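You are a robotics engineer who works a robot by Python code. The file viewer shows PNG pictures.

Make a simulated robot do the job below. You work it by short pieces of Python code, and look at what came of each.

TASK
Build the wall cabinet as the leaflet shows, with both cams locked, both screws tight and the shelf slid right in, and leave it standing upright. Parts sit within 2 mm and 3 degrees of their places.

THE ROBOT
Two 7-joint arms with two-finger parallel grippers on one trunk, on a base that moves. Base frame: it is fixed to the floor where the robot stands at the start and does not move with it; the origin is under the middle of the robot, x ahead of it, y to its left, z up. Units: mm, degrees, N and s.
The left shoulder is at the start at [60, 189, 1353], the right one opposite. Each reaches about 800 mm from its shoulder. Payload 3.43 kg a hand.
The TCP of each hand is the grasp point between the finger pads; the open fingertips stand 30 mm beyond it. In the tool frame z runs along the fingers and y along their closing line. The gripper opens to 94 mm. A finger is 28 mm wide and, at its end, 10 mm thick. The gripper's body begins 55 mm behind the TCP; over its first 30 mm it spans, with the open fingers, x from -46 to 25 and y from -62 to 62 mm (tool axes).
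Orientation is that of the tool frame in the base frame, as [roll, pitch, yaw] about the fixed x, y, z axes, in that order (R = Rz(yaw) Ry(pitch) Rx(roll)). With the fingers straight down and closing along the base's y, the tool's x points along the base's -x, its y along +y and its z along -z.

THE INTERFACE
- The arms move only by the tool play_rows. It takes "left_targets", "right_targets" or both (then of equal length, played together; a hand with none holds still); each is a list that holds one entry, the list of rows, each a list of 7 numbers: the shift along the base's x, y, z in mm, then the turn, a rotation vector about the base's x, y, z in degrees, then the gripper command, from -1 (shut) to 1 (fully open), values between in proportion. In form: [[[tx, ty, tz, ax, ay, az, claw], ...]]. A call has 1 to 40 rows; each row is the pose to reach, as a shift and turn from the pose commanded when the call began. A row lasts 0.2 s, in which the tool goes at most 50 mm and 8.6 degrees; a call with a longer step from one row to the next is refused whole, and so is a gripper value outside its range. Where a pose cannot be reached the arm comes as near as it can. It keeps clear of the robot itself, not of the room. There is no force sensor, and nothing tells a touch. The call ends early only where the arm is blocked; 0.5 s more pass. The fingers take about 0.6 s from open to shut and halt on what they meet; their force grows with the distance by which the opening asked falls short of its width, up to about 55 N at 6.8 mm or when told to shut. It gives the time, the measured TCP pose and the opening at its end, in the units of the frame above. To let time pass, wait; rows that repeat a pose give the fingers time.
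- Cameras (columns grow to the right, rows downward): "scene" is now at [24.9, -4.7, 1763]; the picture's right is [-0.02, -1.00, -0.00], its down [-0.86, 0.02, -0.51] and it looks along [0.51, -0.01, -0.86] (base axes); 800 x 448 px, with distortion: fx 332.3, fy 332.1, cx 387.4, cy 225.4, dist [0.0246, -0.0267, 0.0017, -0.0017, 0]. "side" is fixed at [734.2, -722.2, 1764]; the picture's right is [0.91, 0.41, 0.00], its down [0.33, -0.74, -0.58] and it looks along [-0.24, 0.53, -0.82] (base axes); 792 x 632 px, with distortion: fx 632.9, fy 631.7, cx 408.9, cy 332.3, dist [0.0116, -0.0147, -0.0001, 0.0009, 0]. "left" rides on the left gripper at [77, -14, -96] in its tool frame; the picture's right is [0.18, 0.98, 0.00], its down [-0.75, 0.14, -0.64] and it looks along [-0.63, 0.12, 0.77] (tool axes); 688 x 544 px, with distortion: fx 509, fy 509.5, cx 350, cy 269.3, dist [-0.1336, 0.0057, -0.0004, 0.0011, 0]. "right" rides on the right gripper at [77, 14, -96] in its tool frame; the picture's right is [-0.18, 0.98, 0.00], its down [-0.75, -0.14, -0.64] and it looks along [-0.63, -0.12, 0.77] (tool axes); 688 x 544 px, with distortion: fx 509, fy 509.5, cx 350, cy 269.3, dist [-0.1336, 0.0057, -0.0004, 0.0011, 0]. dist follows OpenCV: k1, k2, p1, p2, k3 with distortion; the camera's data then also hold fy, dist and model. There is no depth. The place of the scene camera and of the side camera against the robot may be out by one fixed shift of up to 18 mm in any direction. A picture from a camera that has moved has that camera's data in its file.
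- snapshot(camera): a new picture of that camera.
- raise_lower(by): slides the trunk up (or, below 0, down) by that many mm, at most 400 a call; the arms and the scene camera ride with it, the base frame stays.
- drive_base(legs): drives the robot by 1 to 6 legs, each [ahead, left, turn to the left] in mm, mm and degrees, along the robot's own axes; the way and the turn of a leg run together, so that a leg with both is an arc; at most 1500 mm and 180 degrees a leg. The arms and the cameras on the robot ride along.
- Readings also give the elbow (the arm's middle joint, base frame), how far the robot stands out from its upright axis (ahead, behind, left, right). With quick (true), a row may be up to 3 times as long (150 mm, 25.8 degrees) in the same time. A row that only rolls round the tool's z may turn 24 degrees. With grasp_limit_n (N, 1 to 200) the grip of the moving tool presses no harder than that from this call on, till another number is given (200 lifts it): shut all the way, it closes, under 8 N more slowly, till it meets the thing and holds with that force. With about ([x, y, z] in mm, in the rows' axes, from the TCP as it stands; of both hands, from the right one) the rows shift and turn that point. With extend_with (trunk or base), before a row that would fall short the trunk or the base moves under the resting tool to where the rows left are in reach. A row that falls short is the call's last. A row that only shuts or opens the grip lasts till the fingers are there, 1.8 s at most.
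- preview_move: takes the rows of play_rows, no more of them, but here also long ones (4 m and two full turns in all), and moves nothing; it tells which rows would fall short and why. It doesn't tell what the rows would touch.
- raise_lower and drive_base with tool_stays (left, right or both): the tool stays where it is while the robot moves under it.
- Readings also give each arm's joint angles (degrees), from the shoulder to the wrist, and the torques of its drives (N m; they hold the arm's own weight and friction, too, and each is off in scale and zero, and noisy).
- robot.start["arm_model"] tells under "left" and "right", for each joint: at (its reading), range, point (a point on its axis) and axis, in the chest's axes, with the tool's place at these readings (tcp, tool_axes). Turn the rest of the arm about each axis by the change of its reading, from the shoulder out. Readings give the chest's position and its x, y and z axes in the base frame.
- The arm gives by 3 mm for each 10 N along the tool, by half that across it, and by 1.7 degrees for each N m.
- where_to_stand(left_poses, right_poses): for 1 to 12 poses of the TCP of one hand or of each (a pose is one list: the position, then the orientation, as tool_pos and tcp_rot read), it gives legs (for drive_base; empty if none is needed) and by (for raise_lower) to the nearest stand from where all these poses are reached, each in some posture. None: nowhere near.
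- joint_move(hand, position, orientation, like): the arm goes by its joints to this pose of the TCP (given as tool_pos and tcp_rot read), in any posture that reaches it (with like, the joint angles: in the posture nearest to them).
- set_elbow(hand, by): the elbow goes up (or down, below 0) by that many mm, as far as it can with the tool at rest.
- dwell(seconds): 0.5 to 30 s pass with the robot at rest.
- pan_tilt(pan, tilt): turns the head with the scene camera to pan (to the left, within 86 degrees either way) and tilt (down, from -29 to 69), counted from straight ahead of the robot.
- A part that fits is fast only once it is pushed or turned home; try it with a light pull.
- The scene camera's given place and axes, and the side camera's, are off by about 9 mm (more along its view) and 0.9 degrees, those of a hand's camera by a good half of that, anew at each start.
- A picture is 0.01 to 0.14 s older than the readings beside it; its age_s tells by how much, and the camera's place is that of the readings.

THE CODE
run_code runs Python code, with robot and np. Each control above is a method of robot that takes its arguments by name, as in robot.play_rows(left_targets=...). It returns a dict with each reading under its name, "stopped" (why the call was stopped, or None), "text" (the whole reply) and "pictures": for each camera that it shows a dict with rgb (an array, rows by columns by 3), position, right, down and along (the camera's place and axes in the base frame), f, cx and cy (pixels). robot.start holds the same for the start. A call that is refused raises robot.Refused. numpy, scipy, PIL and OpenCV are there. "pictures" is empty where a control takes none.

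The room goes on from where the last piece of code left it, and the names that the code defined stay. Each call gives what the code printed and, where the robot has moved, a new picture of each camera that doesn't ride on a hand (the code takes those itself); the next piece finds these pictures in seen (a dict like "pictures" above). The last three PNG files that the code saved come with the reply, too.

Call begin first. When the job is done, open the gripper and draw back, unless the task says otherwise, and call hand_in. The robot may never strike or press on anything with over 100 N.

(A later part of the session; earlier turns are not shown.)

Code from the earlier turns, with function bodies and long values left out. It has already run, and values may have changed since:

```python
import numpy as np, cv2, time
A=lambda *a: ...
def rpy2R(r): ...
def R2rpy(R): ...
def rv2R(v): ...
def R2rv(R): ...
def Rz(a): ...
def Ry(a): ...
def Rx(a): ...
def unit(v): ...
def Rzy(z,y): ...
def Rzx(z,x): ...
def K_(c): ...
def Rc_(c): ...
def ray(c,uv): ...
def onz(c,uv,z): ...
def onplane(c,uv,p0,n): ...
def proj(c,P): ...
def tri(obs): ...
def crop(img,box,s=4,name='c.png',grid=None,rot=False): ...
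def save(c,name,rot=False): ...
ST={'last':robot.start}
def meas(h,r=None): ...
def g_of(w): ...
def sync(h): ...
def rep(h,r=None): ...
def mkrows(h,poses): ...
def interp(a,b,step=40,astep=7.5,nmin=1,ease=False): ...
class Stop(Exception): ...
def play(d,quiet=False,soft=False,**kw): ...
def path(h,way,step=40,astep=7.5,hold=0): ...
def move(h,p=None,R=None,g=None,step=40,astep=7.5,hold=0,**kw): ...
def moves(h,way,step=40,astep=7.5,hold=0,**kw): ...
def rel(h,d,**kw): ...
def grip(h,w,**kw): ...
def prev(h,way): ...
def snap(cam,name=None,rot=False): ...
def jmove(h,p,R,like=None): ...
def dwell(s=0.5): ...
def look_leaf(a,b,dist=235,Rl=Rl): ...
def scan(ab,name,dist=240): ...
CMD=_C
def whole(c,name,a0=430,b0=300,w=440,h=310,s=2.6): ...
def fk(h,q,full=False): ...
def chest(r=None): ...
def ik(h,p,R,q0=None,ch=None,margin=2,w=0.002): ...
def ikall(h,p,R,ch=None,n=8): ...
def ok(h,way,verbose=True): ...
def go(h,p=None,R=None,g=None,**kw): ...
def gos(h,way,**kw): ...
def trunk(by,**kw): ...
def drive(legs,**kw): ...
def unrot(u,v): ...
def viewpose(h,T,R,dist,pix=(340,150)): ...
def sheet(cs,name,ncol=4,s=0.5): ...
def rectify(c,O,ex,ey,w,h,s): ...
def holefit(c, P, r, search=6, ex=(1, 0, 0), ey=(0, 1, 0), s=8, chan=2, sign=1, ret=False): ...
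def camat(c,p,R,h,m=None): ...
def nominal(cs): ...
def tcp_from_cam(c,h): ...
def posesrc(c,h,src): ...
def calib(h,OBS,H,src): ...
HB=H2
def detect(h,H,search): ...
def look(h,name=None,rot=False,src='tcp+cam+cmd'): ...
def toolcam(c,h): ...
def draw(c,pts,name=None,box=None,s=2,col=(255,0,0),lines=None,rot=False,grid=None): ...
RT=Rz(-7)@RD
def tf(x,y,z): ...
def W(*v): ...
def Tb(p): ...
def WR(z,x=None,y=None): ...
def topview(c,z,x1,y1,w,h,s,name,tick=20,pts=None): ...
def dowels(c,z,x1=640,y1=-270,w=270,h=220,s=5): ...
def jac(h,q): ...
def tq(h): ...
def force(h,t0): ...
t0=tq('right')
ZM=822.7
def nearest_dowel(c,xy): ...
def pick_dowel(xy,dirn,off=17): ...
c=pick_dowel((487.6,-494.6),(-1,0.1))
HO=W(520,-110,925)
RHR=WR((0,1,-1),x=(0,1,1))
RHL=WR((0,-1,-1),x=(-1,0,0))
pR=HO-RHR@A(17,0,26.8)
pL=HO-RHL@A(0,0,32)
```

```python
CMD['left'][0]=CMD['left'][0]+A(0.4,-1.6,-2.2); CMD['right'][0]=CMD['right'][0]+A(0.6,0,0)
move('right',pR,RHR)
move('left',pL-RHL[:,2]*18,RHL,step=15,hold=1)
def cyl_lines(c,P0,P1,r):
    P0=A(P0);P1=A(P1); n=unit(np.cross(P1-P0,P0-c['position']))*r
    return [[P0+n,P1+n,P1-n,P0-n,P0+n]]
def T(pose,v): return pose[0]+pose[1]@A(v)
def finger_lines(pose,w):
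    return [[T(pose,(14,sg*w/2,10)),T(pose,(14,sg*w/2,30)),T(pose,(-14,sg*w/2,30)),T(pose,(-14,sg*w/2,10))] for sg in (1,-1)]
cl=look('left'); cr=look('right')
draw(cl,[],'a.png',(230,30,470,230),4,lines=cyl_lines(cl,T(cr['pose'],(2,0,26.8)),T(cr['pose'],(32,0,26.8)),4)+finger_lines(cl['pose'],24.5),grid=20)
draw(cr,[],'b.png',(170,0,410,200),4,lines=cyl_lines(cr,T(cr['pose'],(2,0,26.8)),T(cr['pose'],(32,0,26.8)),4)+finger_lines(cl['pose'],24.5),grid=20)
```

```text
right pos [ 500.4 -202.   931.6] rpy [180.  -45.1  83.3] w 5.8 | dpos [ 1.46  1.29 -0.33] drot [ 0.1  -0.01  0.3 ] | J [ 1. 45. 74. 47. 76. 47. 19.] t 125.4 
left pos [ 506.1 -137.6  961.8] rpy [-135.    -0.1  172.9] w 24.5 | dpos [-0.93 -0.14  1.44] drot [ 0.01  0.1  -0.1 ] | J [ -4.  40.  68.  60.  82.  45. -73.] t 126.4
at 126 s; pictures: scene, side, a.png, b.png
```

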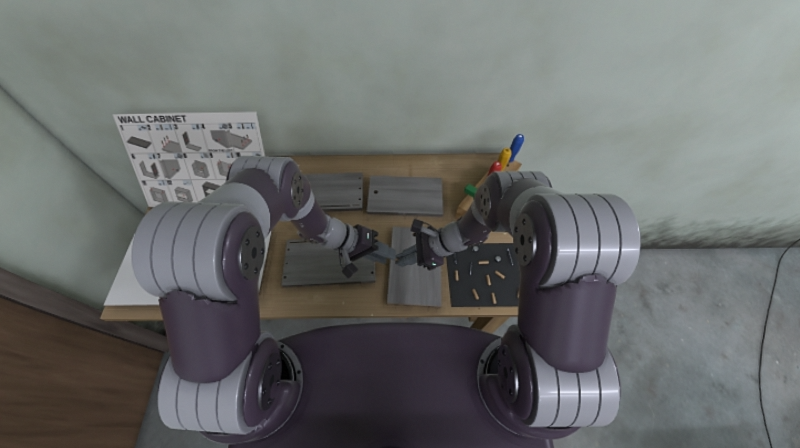

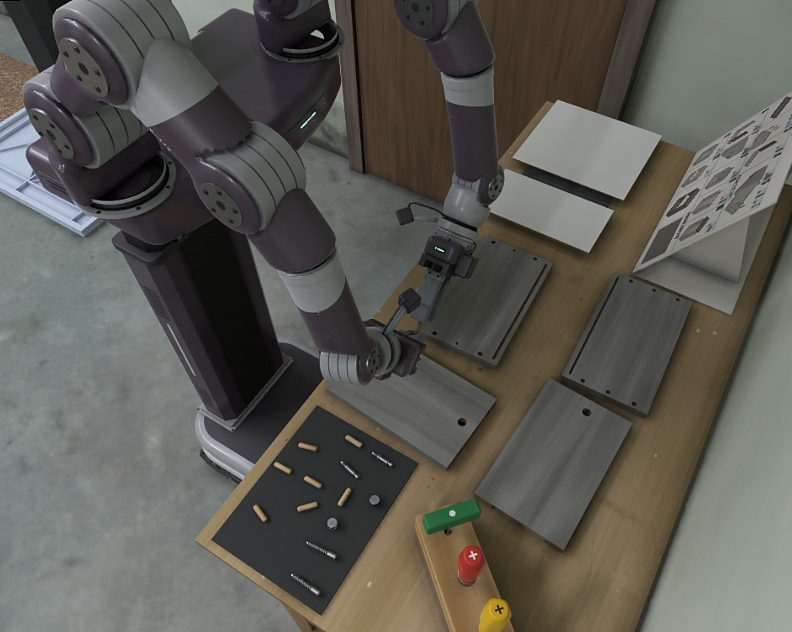

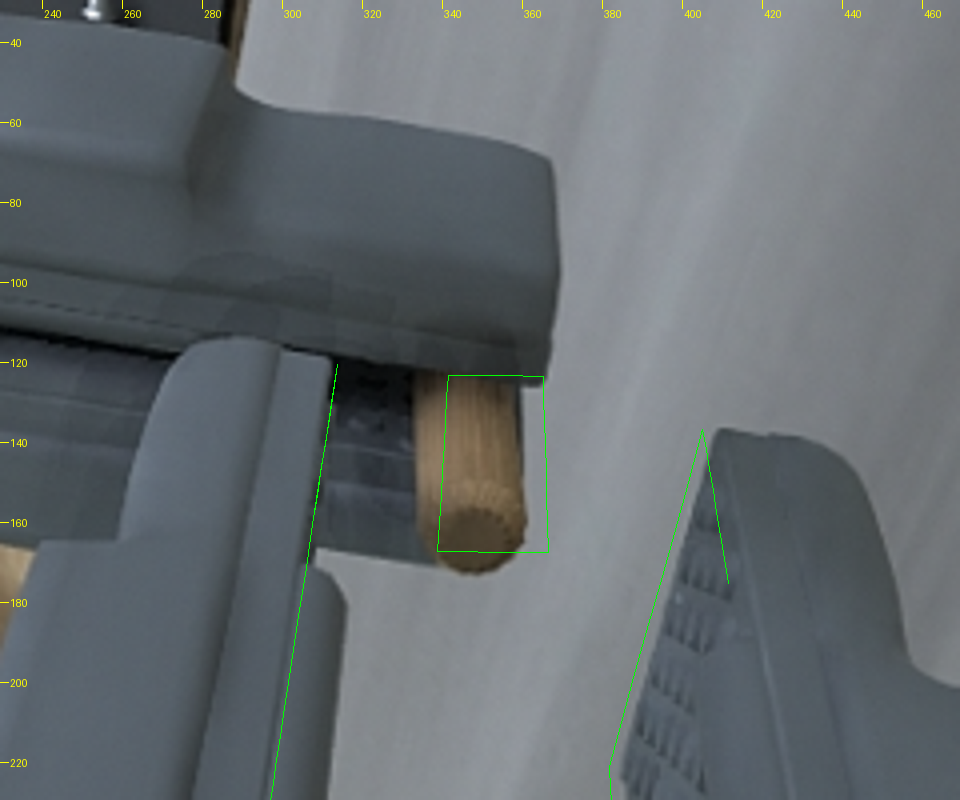

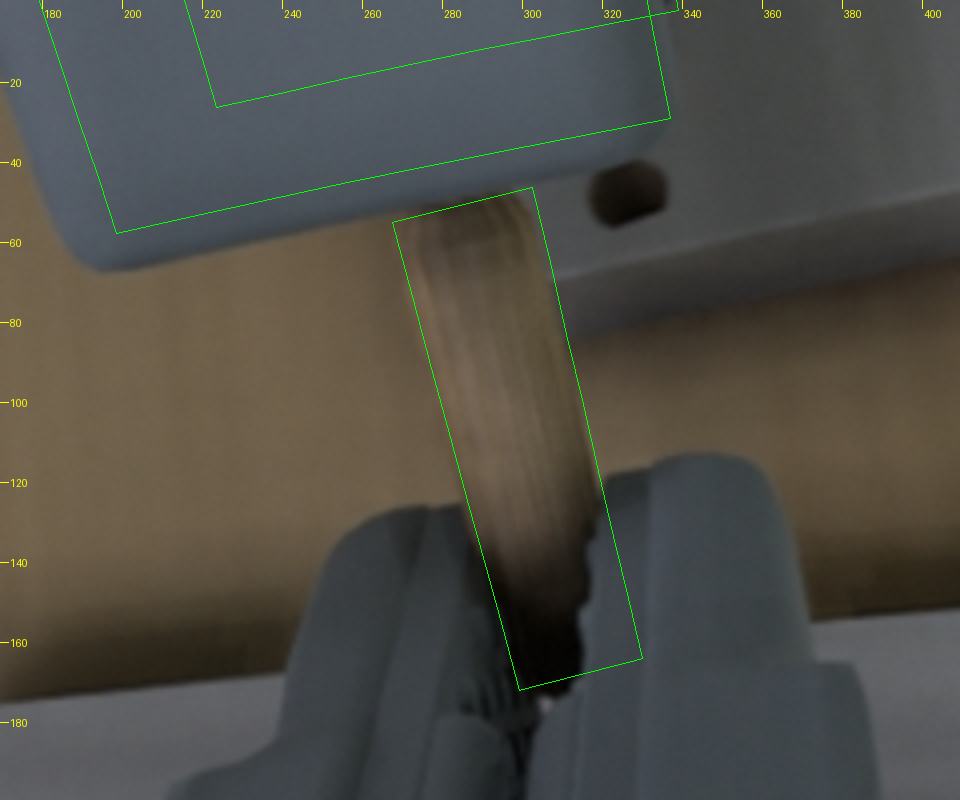

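```python
pL2=pL+RHL@A(0,-1.6,0)
move('left',pL2,RHL,step=8,hold=1)
grip('left',0)
cl=look('left'); crop(cl,(230,30,470,230),4,'a.png',20)
assert 4<ST['last']['left_grip_width']<9
grip('right',24)
move('left',pL2-RHL[:,2]*15,RHL,step=8,hold=1)
cl=look('left'); cr=look('right')
draw(cl,[],'b.png',(230,30,470,230),4,lines=cyl_lines(cl,T(cl['pose'],(0,0,17)),T(cl['pose'],(0,0,47)),4),grid=20)
draw(cr,[],'c.png',(170,0,410,200),4,lines=cyl_lines(cr,T(cl['pose'],(0,0,17)),T(cl['pose'],(0,0,47)),4)+finger_lines(cl['pose'],6),grid=20)
```

```text
left pos [ 505.8 -150.2  949.1] rpy [-135.    -0.1  172.9] w 24.5 | dpos [0.46 1.02 0.34] drot [ 0.01  0.1  -0.1 ] | J [ -7.  43.  68.  57.  85.  45. -73.] t 127.5 
left pos [ 505.9 -150.1  949.4] rpy [-135.    -0.1  172.9] w 6.0 | dpos [0.56 1.12 0.64] drot [ 0.01  0.1  -0.1 ] | J [ -7.  43.  68.  57.  85.  45. -73.] t 128.2 
right pos [ 499.1 -203.1  931. ] rpy [-180.   -45.1   83.1] w 23.8 | dpos [ 0.16  0.19 -0.93] drot [ 0.1  -0.01  0.1 ] | J [ 1. 45. 74. 47. 76. 47. 19.] t 129.0 
left pos [ 507.4 -139.8  959.6] rpy [-135.    -0.1  172.9] w 6.0 | dpos [0.77 0.89 0.23] drot [ 0.01  0.1  -0.1 ] | J [ -5.  41.  68.  59.  83.  45. -73.] t 130.1
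at 130 s; pictures: scene, side, a.png, b.png, c.png
```

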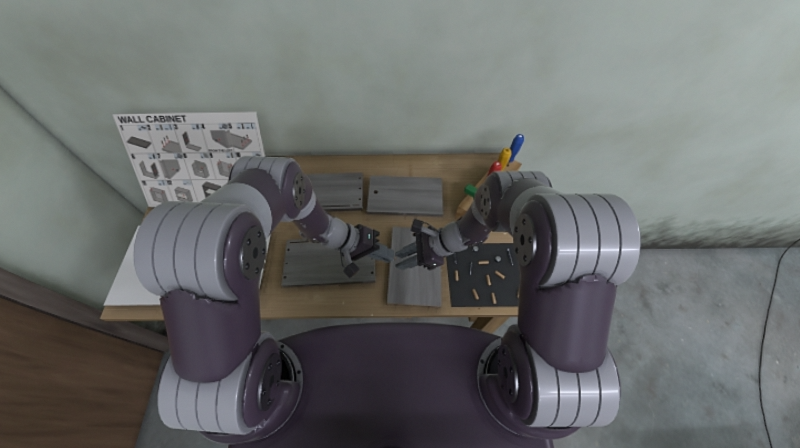

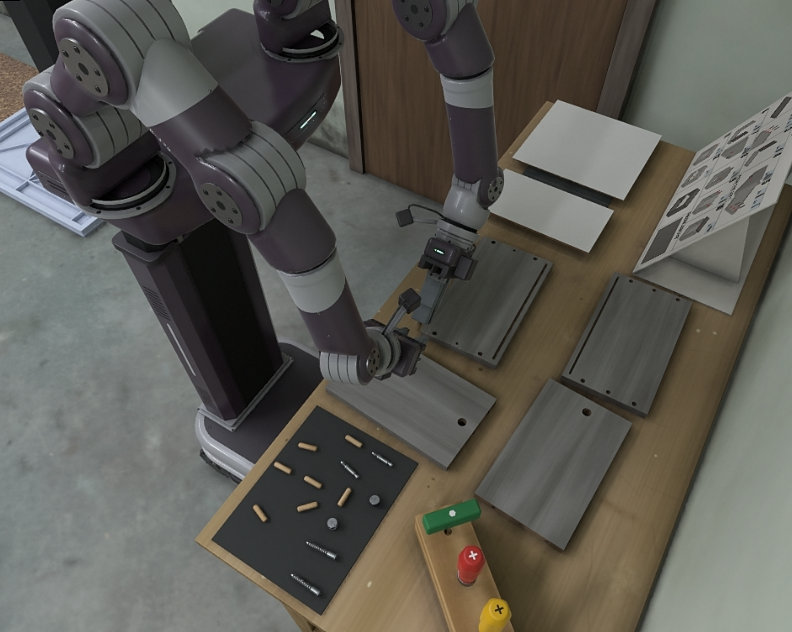

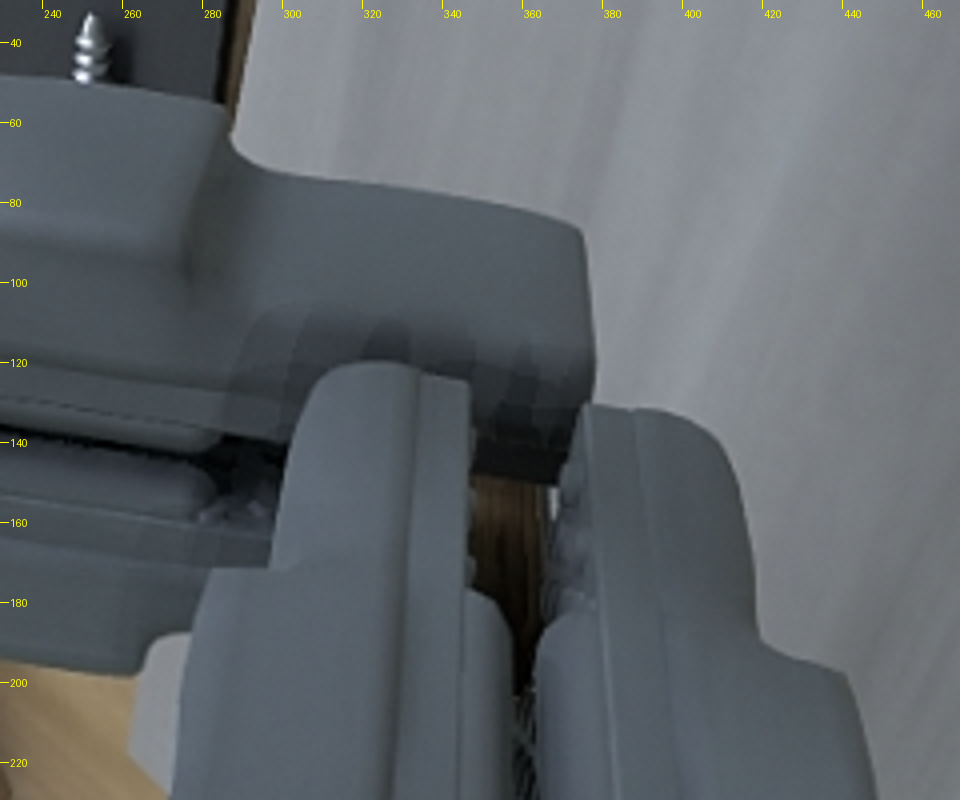

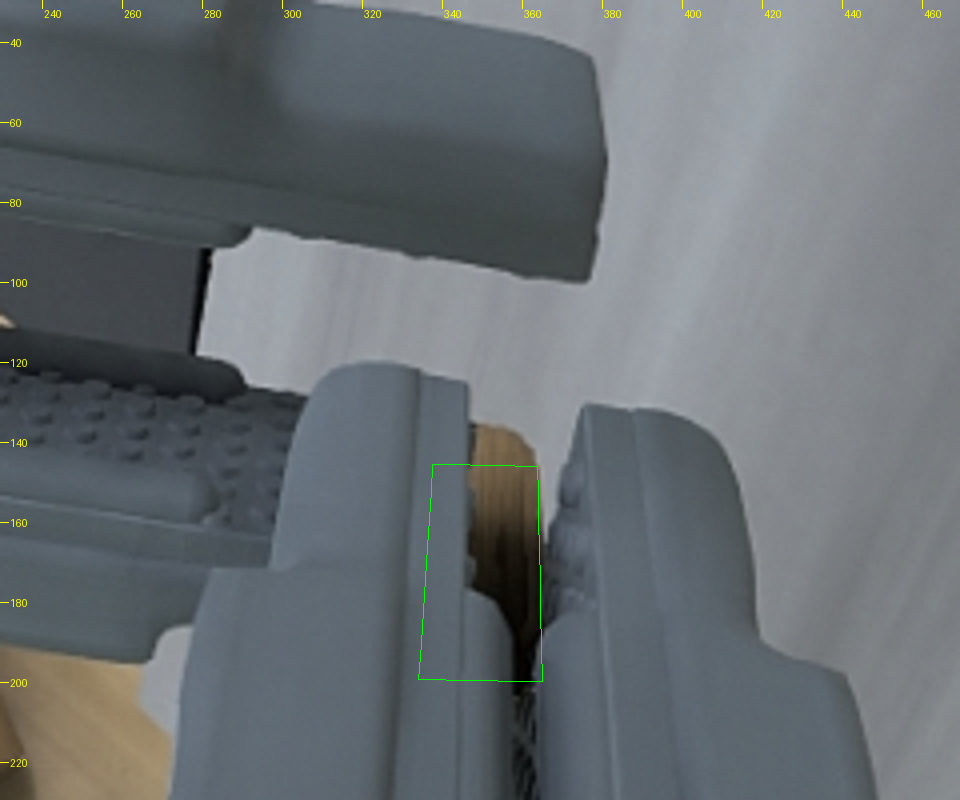

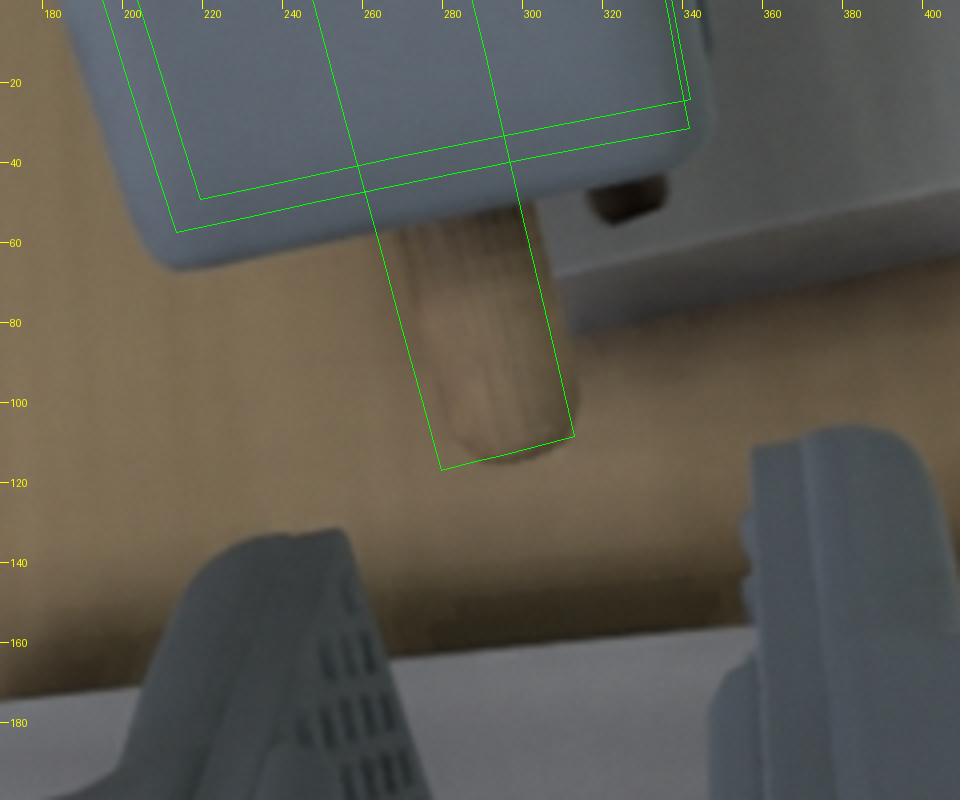

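```python
ZB=835.8
move('left',pL2-RHL[:,2]*45,RHL,step=15,quiet=True)
gos('right',[(W(500,-250,960),RHR),(W(500,-330,960),WR((0,0,-1),x=(0,1,0))),(W(500,-350,950),RT)],quiet=True)
TIP=A(-0.6,0,47)
def above(P,h,R=RT,tip=None): return A(P[0],P[1],P[2]+h)-R@(TIP if tip is None else tip)
HB={k:A(v[0],v[1],ZB) for k,v in HB.items()}
gos('left',[(W(510,60,980),RT),(above(HB['LF'],35),RT)],hold=1)
def aim(h,P,r,name=None,tip=None,search=5):
    tip=TIP if tip is None else tip
    c=look(h); f=holefit(c,P,r,search=search); p,R=c['pose']
    tp=T(c['pose'],tip); d=f['P']-tp
    print('hole',f['P'],'r',round(f['r'],2),'rms',round(f['rms'],2),'tip',tp,'d',d)
    if name: draw(c,[f['P'],tp,A(tp[0],tp[1],P[2])],name,(250,30,450,200),4,grid=20)
    return d,f
d,f=aim('left',HB['LF'],4,'a.png')
rel('left',(d[0],d[1],-10),hold=1,step=10)
d,f=aim('left',HB['LF'],4,'b.png')
```

```text
left pos [528.6 145.8 919.1] rpy [-179.8    0.   173.1] w 6.0 | dpos [-2.24 -1.02  1.3 ] drot [-0.2   0.02  0.1 ] | J [ 20.  59.  23.  96.   9.   1. -29.] t 139.1 
hole [532.13 146.65 835.8 ] r 4.21 rms 0.09 tip [530.04 146.18 871.41] d [  2.09   0.47 -35.61]
left pos [531.2 147.7 907.7] rpy [-179.7   -0.1  173.1] w 6.0 | dpos [-1.73  0.41 -0.1 ] drot [-0.29  0.14  0.1 ] | J [ 20.  62.  22.  95.   8.   2. -28.] t 139.7 
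hole [531.45 147.05 835.8 ] r 4.2 rms 0.1 tip [532.77 147.82 861.04] d [ -1.32  -0.78 -25.24]
at 140 s; pictures: scene, side, a.png, b.png
```

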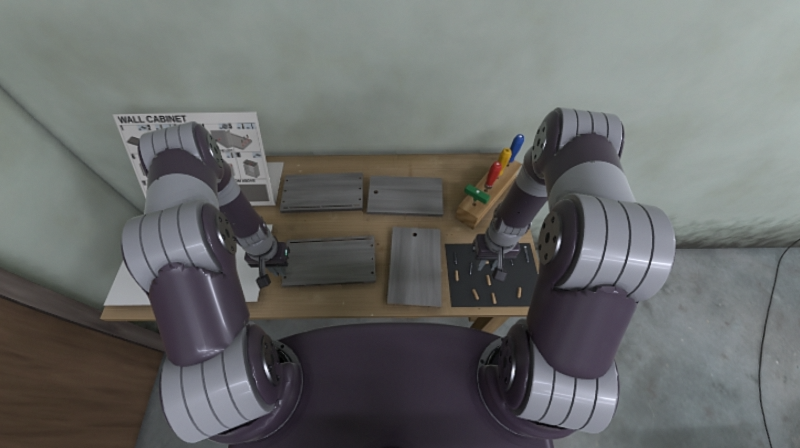

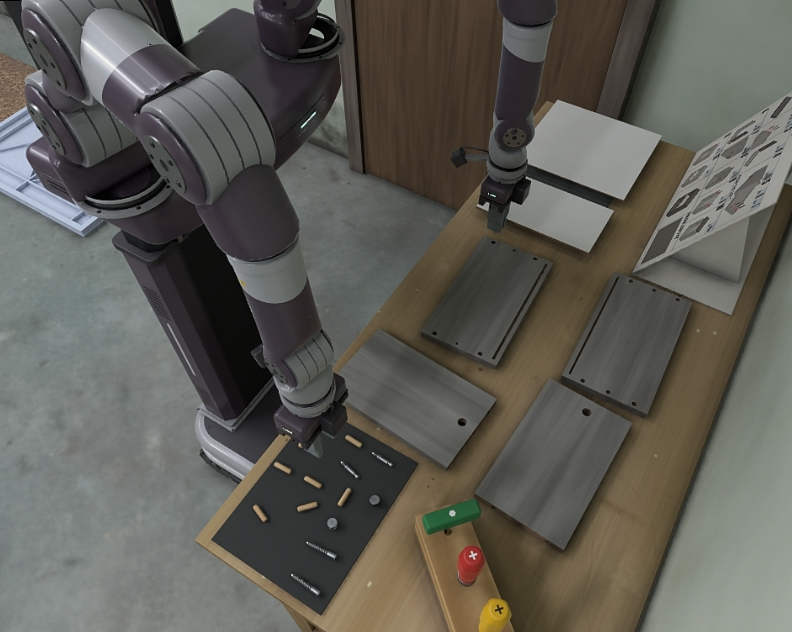

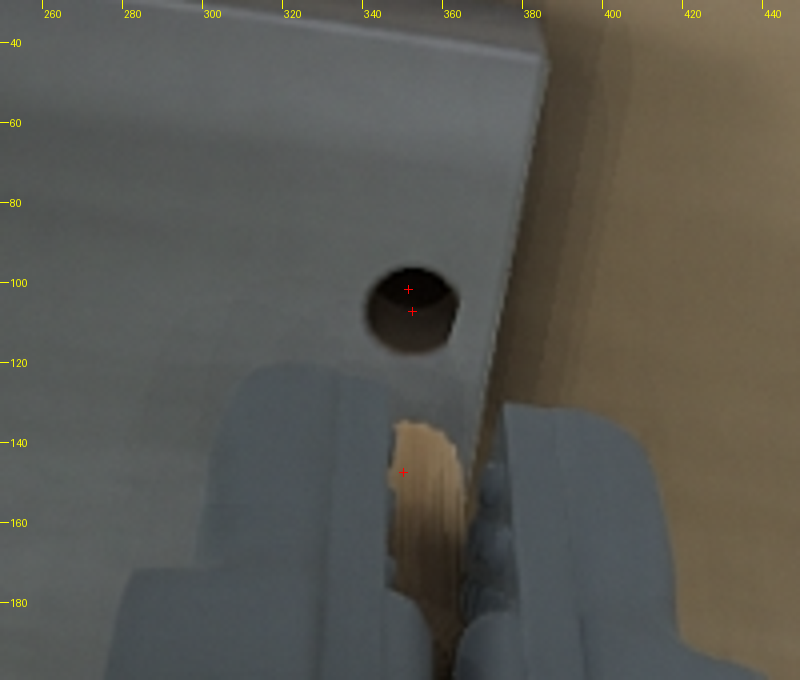

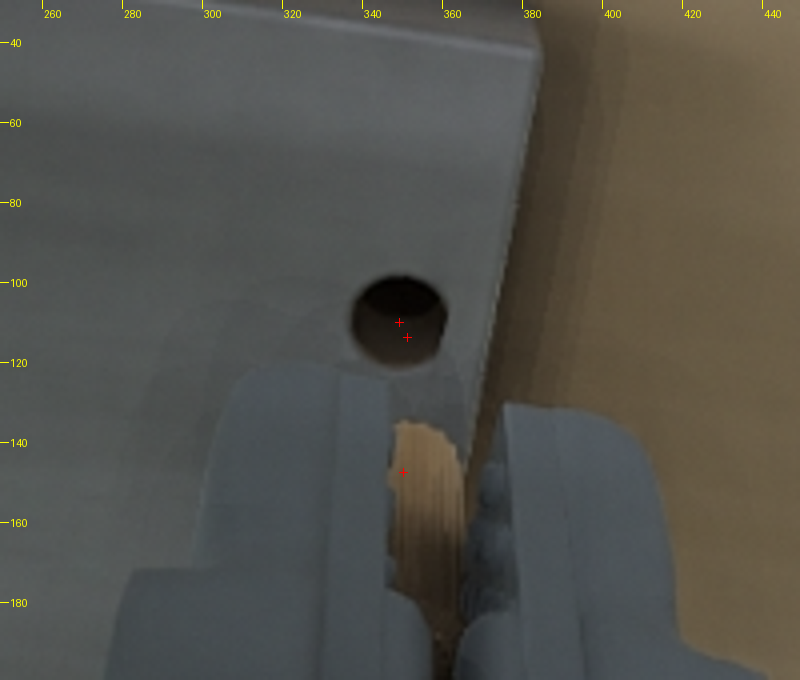

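```python
def reltool(h,P,r):
    c=look(h); 
    # use commanded pose so that the result shows the true offset from command
    c2=camat(c['raw'],CMD[h][0],CMD[h][1],h); f=holefit(c2,P,r); 
    print('hole(cmd)',f['P'][:2],'tcp-cmd',meas(h)[0]-CMD[h][0],'cam-cmd',tcp_from_cam(c['raw'],h)[0]-CMD[h][0],R2rv(meas(h)[1]@CMD[h][1].T),A(ST['last'][h+'_joint angles']),ST['last']['chest position'])
reltool('left',HB['LF'],4)
dwell(1); reltool('left',HB['LF'],4)
for dv in [(-1.3,-0.8,0),(0,0,5),(0,0,-5),(3,0,0),(-3,0,0),(-3,0,0),(3,0,0),(0,3,0),(0,-3,0),(0,-3,0),(0,3,0)]:
    rel('left',dv,quiet=True,hold=2); print(dv,end=' '); reltool('left',HB['LF'],4)
```

```text
hole(cmd) [532.17 146.51] tcp-cmd [-1.73  0.41 -0.1 ] cam-cmd [-0.19  1.8   0.81] [-0.29  0.14  0.1 ] [ 19.9  61.8  21.8  94.9   8.1   1.6 -27.9] [115.5, -107.8, 1325.0]
hole(cmd) [531.83 146.36] tcp-cmd [-1.73  0.51  0.3 ] cam-cmd [-0.19  1.93  1.09] [-0.2   0.02  0.1 ] [ 19.9  61.8  21.9  94.9   8.1   1.5 -27.9] [115.3, -107.8, 1325.0]
(-1.3, -0.8, 0) hole(cmd) [531.83 146.18] tcp-cmd [-0.33  0.41 -0.4 ] cam-cmd [-1.34  1.69 -0.46] [-0.2   0.02  0.1 ] [ 19.8  61.8  22.   94.9   8.2   1.3 -27.8] [115.3, -107.8, 1325.0]
(0, 0, 5) hole(cmd) [531.65 146.9 ] tcp-cmd [ 0.37  0.01 -0.9 ] cam-cmd [-1.29  1.13 -0.73] [-0.2   0.02  0.1 ] [ 19.7  60.8  22.   95.7   8.2   1.5 -27.8] [115.2, -107.8, 1325.0]
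(0, 0, -5) hole(cmd) [531.47 146.45] tcp-cmd [-0.03  0.81  0.2 ] cam-cmd [-0.91  1.92 -0.44] [-0.2   0.02  0.1 ] [ 19.7  61.8  22.1  94.9   8.2   1.4 -27.8] [115.4, -107.7, 1325.1]
(3, 0, 0) hole(cmd) [531.32 146.81] tcp-cmd [-0.53  1.21  0.3 ] cam-cmd [-0.41  0.33  1.14] [-0.3   0.04  0.1 ] [ 19.6  62.2  21.3  94.8   7.6   1.8 -27.2] [115.4, -107.8, 1325.0]
(-3, 0, 0) hole(cmd) [531.11 146.63] tcp-cmd [-1.13  0.71  1.  ] cam-cmd [-1.22  0.36  0.33] [-0.2   0.02  0.1 ] [ 19.7  61.8  21.8  95.1   7.7   1.4 -27.3] [115.3, -107.8, 1325.0]
(-3, 0, 0) hole(cmd) [531.08 147.1 ] tcp-cmd [0.67 0.41 0.6 ] cam-cmd [-1.24  0.12  0.11] [-0.19  0.12  0.1 ] [ 19.7  61.1  22.9  95.1   8.3   1.  -27.9] [115.2, -107.8, 1325.0]
(3, 0, 0) hole(cmd) [531.04 146.69] tcp-cmd [-0.33  0.81  2.  ] cam-cmd [-1.46  1.08  0.83] [-0.2   0.02  0.1 ] [ 19.7  61.3  22.7  94.6   8.3   1.5 -27.9] [115.4, -107.8, 1325.1]
(0, 3, 0) hole(cmd) [530.74 147.27] tcp-cmd [-1.43 -0.39  0.3 ] cam-cmd [-0.26 -0.7   0.29] [-0.2   0.02  0.1 ] [ 20.1  61.5  22.3  94.6   7.8   1.6 -27.8] [115.3, -107.7, 1325.0]
(0, -3, 0) hole(cmd) [530.98 146.34] tcp-cmd [-0.33  1.31  0.9 ] cam-cmd [-0.11 -0.07  1.66] [-0.2   0.02  0.1 ] [ 19.8  61.4  22.4  94.8   7.9   1.5 -27.6] [115.3, -107.9, 1325.0]
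(0, -3, 0) hole(cmd) [531.14 146.  ] tcp-cmd [-1.13  1.11  1.  ] cam-cmd [-0.81  0.82  0.42] [-0.2   0.02  0.1 ] [ 19.3  61.3  22.5  94.9   8.1   1.4 -27.4] [115.3, -107.9, 1325.0]
(0, 3, 0) hole(cmd) [530.88 146.44] tcp-cmd [0.37 0.61 1.  ] cam-cmd [ 0.57  1.01 -0.47] [-0.2   0.02  0.1 ] [ 19.7  61.5  22.4  94.6   8.    1.5 -27.6] [115.3, -107.7, 1325.0]
at 149 s; pictures: scene, side
```

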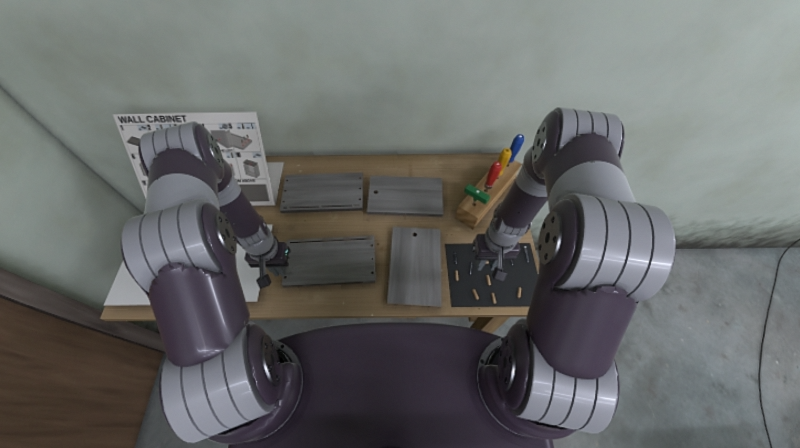

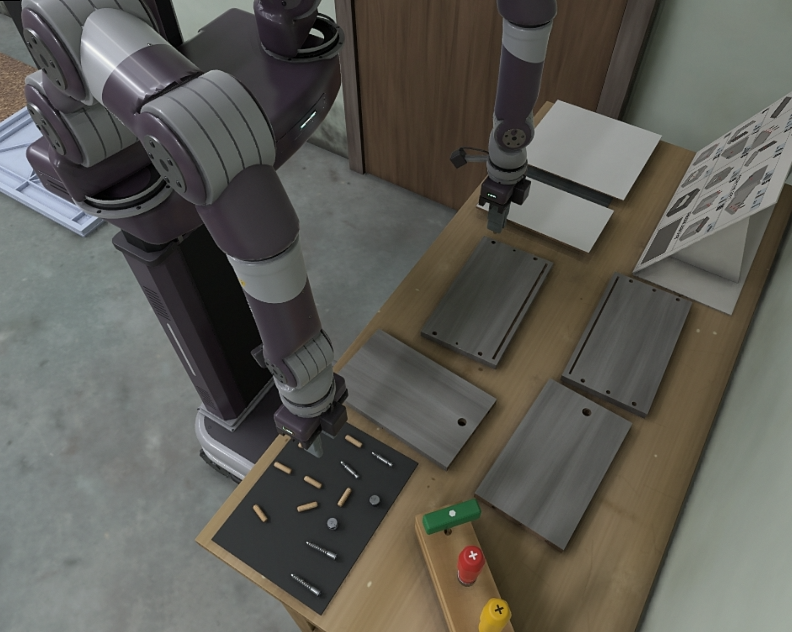

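```python
def creep(h,dirn,dist,step=1.5,maxlag=4.0,t0=None,verbose=True,hold=1):
    dirn=unit(dirn); t0=tq(h) if t0 is None else t0; p0=CMD[h][0].copy(); n=int(np.ceil(dist/step)); log=[]
    for i in range(1,n+1):
        move(h,p0+dirn*dist*i/n,quiet=True,hold=hold)
        p,R=meas(h); c=snap(h); pc,_=tcp_from_cam(c,h); e=(p+pc)/2-CMD[h][0]; lag=-e@dirn
        F=force(h,t0); log.append((dist*i/n,lag))
        if verbose: print('%.1f lag %.1f'%(dist*i/n,lag),'e',e,'F',F.round(0),'p',p,'w',ST['last'][h+'_grip_width'])
        if lag>maxlag: break
    return log
d,f=aim('left',HB['LF'],4)
rel('left',(d[0],d[1],-5),hold=3,step=10)
d,f=aim('left',HB['LF'],4,'a.png')
rel('left',(d[0]*.5,d[1]*.5,d[2]+3),hold=3,step=6)
c=look('left'); crop(c,(250,30,450,200),4,'b.png',20)
log=creep('left',(0,0,-1),18,maxlag=4)
c=look('left'); crop(c,(250,30,450,200),4,'c.png',20)
```

```text
hole [531.19 146.83 835.8 ] r 4.2 rms 0.1 tip [532.49 146.86 860.98] d [ -1.31  -0.03 -25.18]
left pos [529.2 147.4 903. ] rpy [-179.8   -0.1  173.1] w 6.0 | dpos [-1.12  0.93  0.2 ] drot [-0.19  0.12  0.1 ] | J [ 20.  62.  23.  94.   8.   1. -28.] t 149.6 
hole [530.79 146.9  835.8 ] r 4.11 rms 0.35 tip [530.14 146.59 855.95] d [  0.65   0.32 -20.15]
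left pos [531.  147.7 886.8] rpy [-179.8    0.   173.1] w 6.0 | dpos [0.36 1.08 1.15] drot [-0.2   0.02  0.1 ] | J [ 20.  64.  25.  90.   9.   1. -29.] t 150.9 
1.5 lag 0.8 e [0.35 0.95 0.76] F [ 0. -0. -1.] p [530.9 147.8 885.2] w 6.0
3.0 lag 0.1 e [-0.16  0.7   0.06] F [ 1. -0. -3.] p [530.7 146.7 882.7] w 6.0
4.5 lag 1.3 e [0.06 1.34 1.32] F [ 1.  0. -3.] p [531.2 147.4 882.2] w 6.0
6.0 lag 1.6 e [0.45 1.28 1.61] F [ 1. -1. -1.] p [531.  147.2 881. ] w 6.0
7.5 lag 0.9 e [-0.06  0.43  0.93] F [1. 0. 3.] p [530.2 147.1 879.3] w 6.0
9.0 lag 2.1 e [-0.11  0.34  2.14] F [ 2. -2.  4.] p [531.  147.1 878.9] w 6.0
10.5 lag 3.0 e [0.21 1.3  3.  ] F [ 2. -1.  9.] p [530.9 147.4 878.9] w 6.0
12.0 lag 2.8 e [-0.35  1.21  2.79] F [ 2. -2. 12.] p [530.9 148.2 876.4] w 6.0
13.5 lag 3.9 e [-0.46  0.75  3.89] F [ 1. -1. 17.] p [530.6 147.3 876.1] w 6.0
15.0 lag 4.9 e [0.02 0.04 4.91] F [ 1. -1. 19.] p [530.1 146.6 875.8] w 6.0
at 156 s; pictures: scene, side, a.png, b.png, c.png
```

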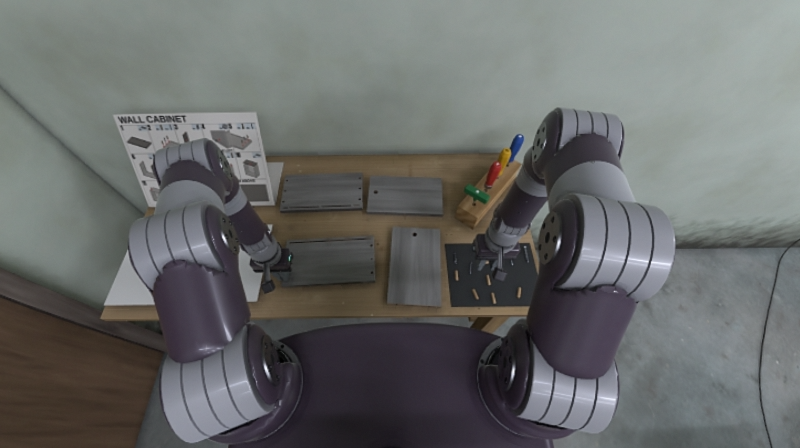

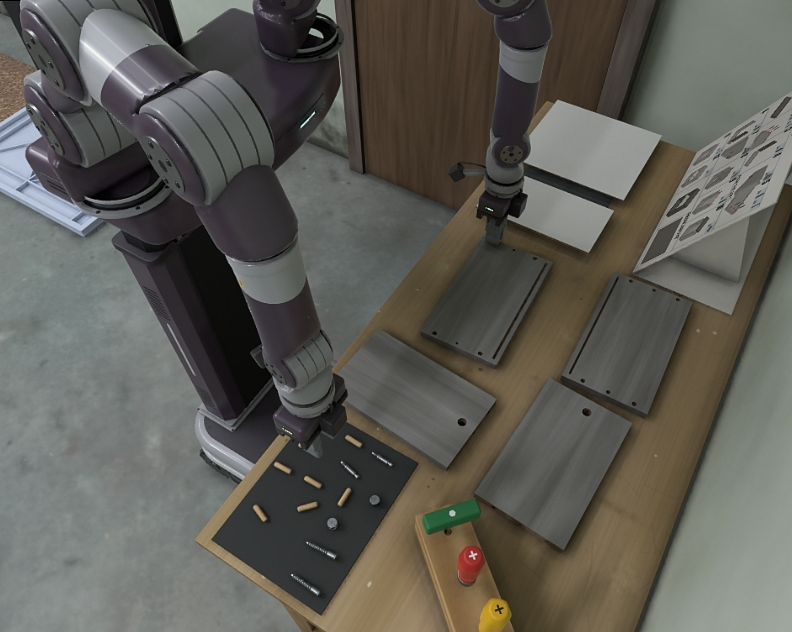

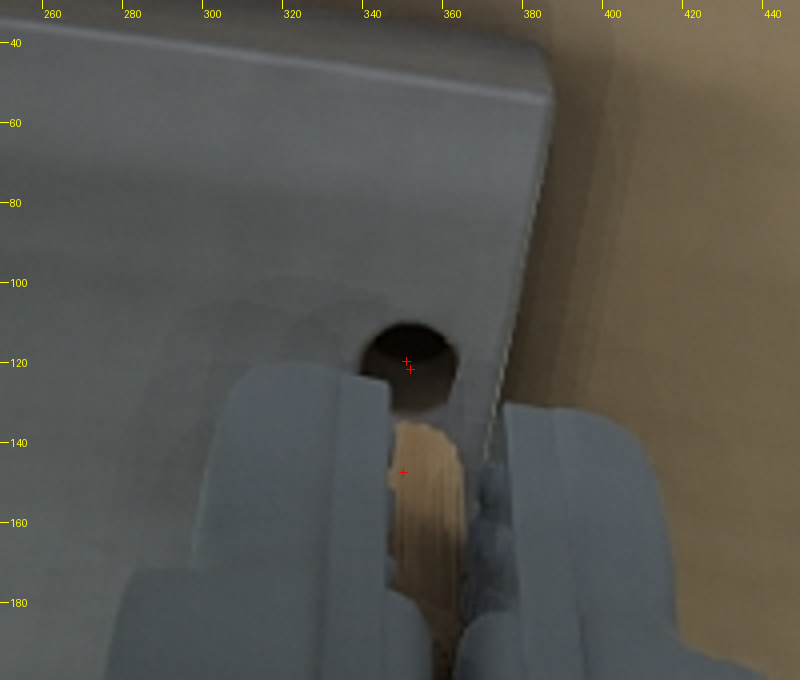

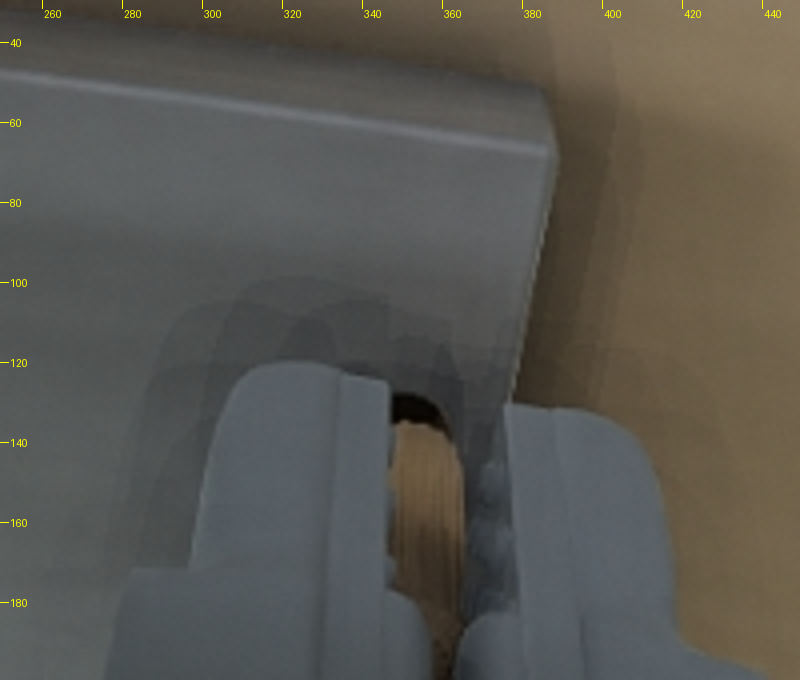

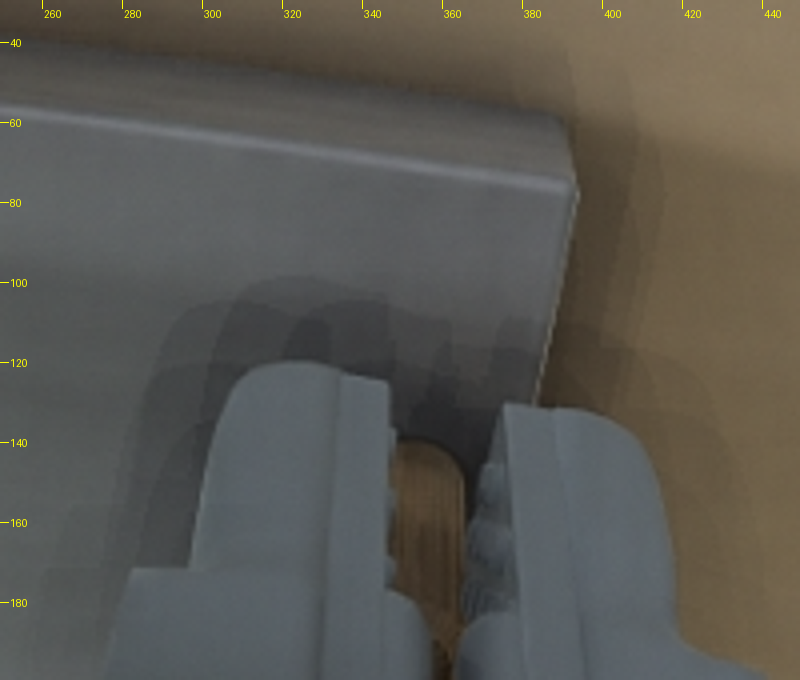

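```python
log=creep('left',(0,0,-1),13.5,maxlag=11.5)
c=look('left'); crop(c,(250,30,450,200),4,'c.png',20)
```

```text
1.5 lag 4.9 e [0.54 0.   4.87] F [ 0.  0. -0.] p [531.6 146.5 874. ] w 6.0
3.0 lag 6.7 e [0.74 0.14 6.73] F [1. 1. 2.] p [531.3 147.3 874.6] w 6.0
4.5 lag 7.2 e [-0.33  0.27  7.2 ] F [0. 1. 4.] p [531.2 147.3 874.1] w 6.0
6.0 lag 8.1 e [-0.33  0.97  8.11] F [-0.  2.  8.] p [530.3 147.3 872.9] w 6.0
7.5 lag 9.2 e [-0.32  0.98  9.17] F [-1.  1. 13.] p [530.3 147.3 872.5] w 6.0
9.0 lag 9.2 e [0.29 0.72 9.25] F [-1.  1. 19.] p [531.7 148.  871.1] w 6.0
10.5 lag 10.7 e [ 0.3   0.74 10.7 ] F [-0.  2. 17.] p [531.7 148.  871. ] w 6.0
12.0 lag 11.4 e [-0.16  0.69 11.4 ] F [-2.  2. 21.] p [529.7 147.1 869.3] w 6.1
13.5 lag 10.6 e [ 0.25  1.22 10.56] F [-2.  2. 21.] p [530.4 148.3 868. ] w 6.1
at 161 s; pictures: scene, side, c.png
```

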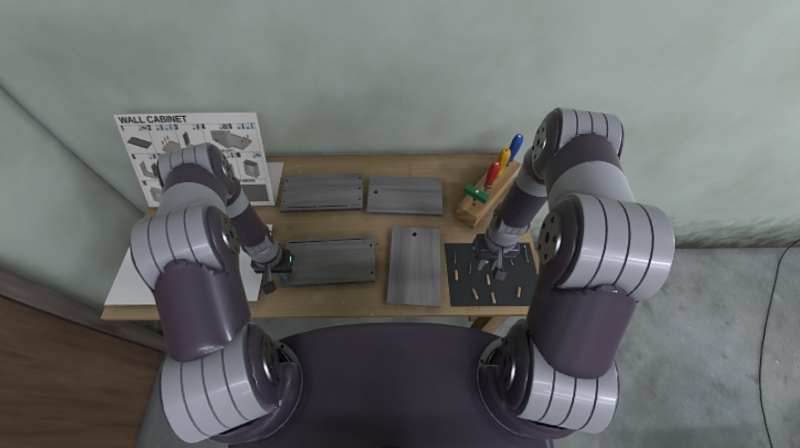

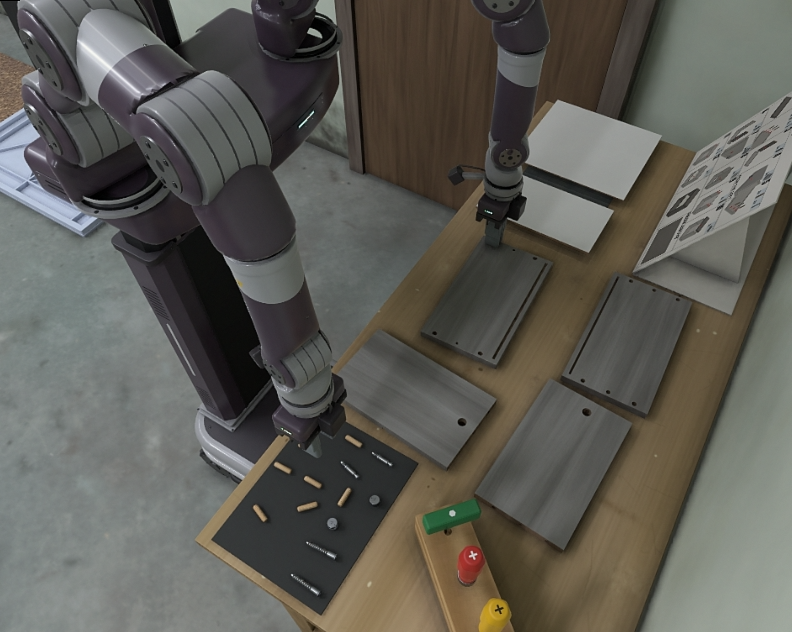

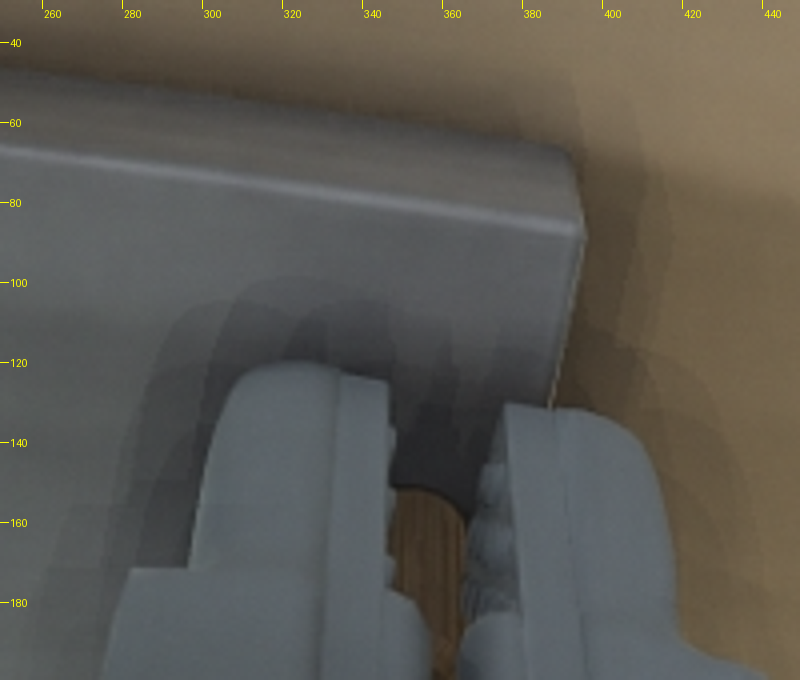

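```python
rel('left',(0,0,10),step=5,hold=1)
grip('left',30)
pxy=CMD['left'][0].copy()
move('left',(pxy[0],pxy[1],900),step=10,hold=1)
c=look('left'); crop(c,(250,30,450,230),4,'a.png',20)
grip('left',0)
move('left',(pxy[0],pxy[1],890),step=10,hold=2)
log=creep('left',(0,0,-1),26,step=2,maxlag=14)
move('left',(pxy[0],pxy[1],905),step=10,hold=1,g=g_of(40))
c=look('left'); crop(c,(250,30,450,230),4,'b.png',20)
```

```text
left pos [530.6 148.6 868. ] rpy [-180.     0.1  173. ] w 6.0 | dpos [-0.04  1.98  0.85] drot [-0.01 -0.1  -0.  ] | J [ 20.  66.  28.  85.  11.   1. -30.] t 161.4 
left pos [530.5 147.7 869.4] rpy [-180.    0.  173.] w 29.9 | dpos [-0.14  1.08  2.25] drot [-0.  0. -0.] | J [ 20.  66.  28.  85.  10.   1. -30.] t 162.1 
left pos [529.5 147.5 900.9] rpy [-179.9    0.2  173.2] w 29.9 | dpos [-1.14  0.88  0.9 ] drot [-0.12 -0.19  0.2 ] | J [ 20.  61.  25.  92.   9.   1. -28.] t 163.3 
left pos [529.7 147.8 901. ] rpy [-179.8    0.1  173.2] w 0.1 | dpos [-0.94  1.18  1.  ] drot [-0.21 -0.08  0.2 ] | J [ 20.  62.  25.  92.   8.   1. -28.] t 164.1 
left pos [529.5 146.7 890.7] rpy [-179.9   -0.2  173.1] w 0.1 | dpos [-1.14  0.08  0.7 ] drot [-0.08  0.21  0.1 ] | J [ 20.  64.  25.  91.   8.   1. -28.] t 164.8 
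2.0 lag -0.4 e [-0.41 -0.21 -0.35] F [-0.  0.  1.] p [530.5 147.1 887.5] w 0.1
4.0 lag -0.1 e [-0.88  1.   -0.13] F [-0.  0.  1.] p [529.6 147.8 886.1] w 0.1
6.0 lag 1.0 e [-0.66  0.62  1.04] F [-1.  0.  2.] p [530.  147.1 884.2] w 0.1
8.0 lag 2.5 e [-0.93  0.5   2.54] F [-1.  3. 11.] p [529.9 147.1 884.1] w 0.1
10.0 lag 4.5 e [-1.01  0.5   4.45] F [-1.  2. 16.] p [529.8 147.1 884. ] w 0.1
12.0 lag 6.4 e [-0.99  0.5   6.43] F [-2.  1. 25.] p [529.8 147.1 884. ] w 0.1
14.0 lag 8.3 e [-1.04  0.51  8.31] F [-2.  2. 32.] p [529.8 147.1 883.9] w 0.1
16.0 lag 9.9 e [-0.72  0.16  9.85] F [-3.  2. 40.] p [529.8 147.1 883.8] w 0.1
18.0 lag 11.9 e [-0.81  0.14 11.86] F [-3.  2. 47.] p [529.7 147.  883.8] w 0.1
20.0 lag 14.0 e [-0.57  0.57 13.96] F [-3.  2. 54.] p [529.7 147.  883.8] w 0.1
22.0 lag 15.9 e [-0.55  0.6  15.92] F [-4.  3. 63.] p [529.7 147.  883.7] w 0.1
left pos [530.3 147.5 906. ] rpy [-179.7    0.1  173.2] w 39.8 | dpos [-0.34  0.88  1.  ] drot [-0.31 -0.06  0.2 ] | J [ 20.  59.  27.  91.   9.   2. -29.] t 171.5
at 171 s; pictures: scene, side, a.png, b.png
```

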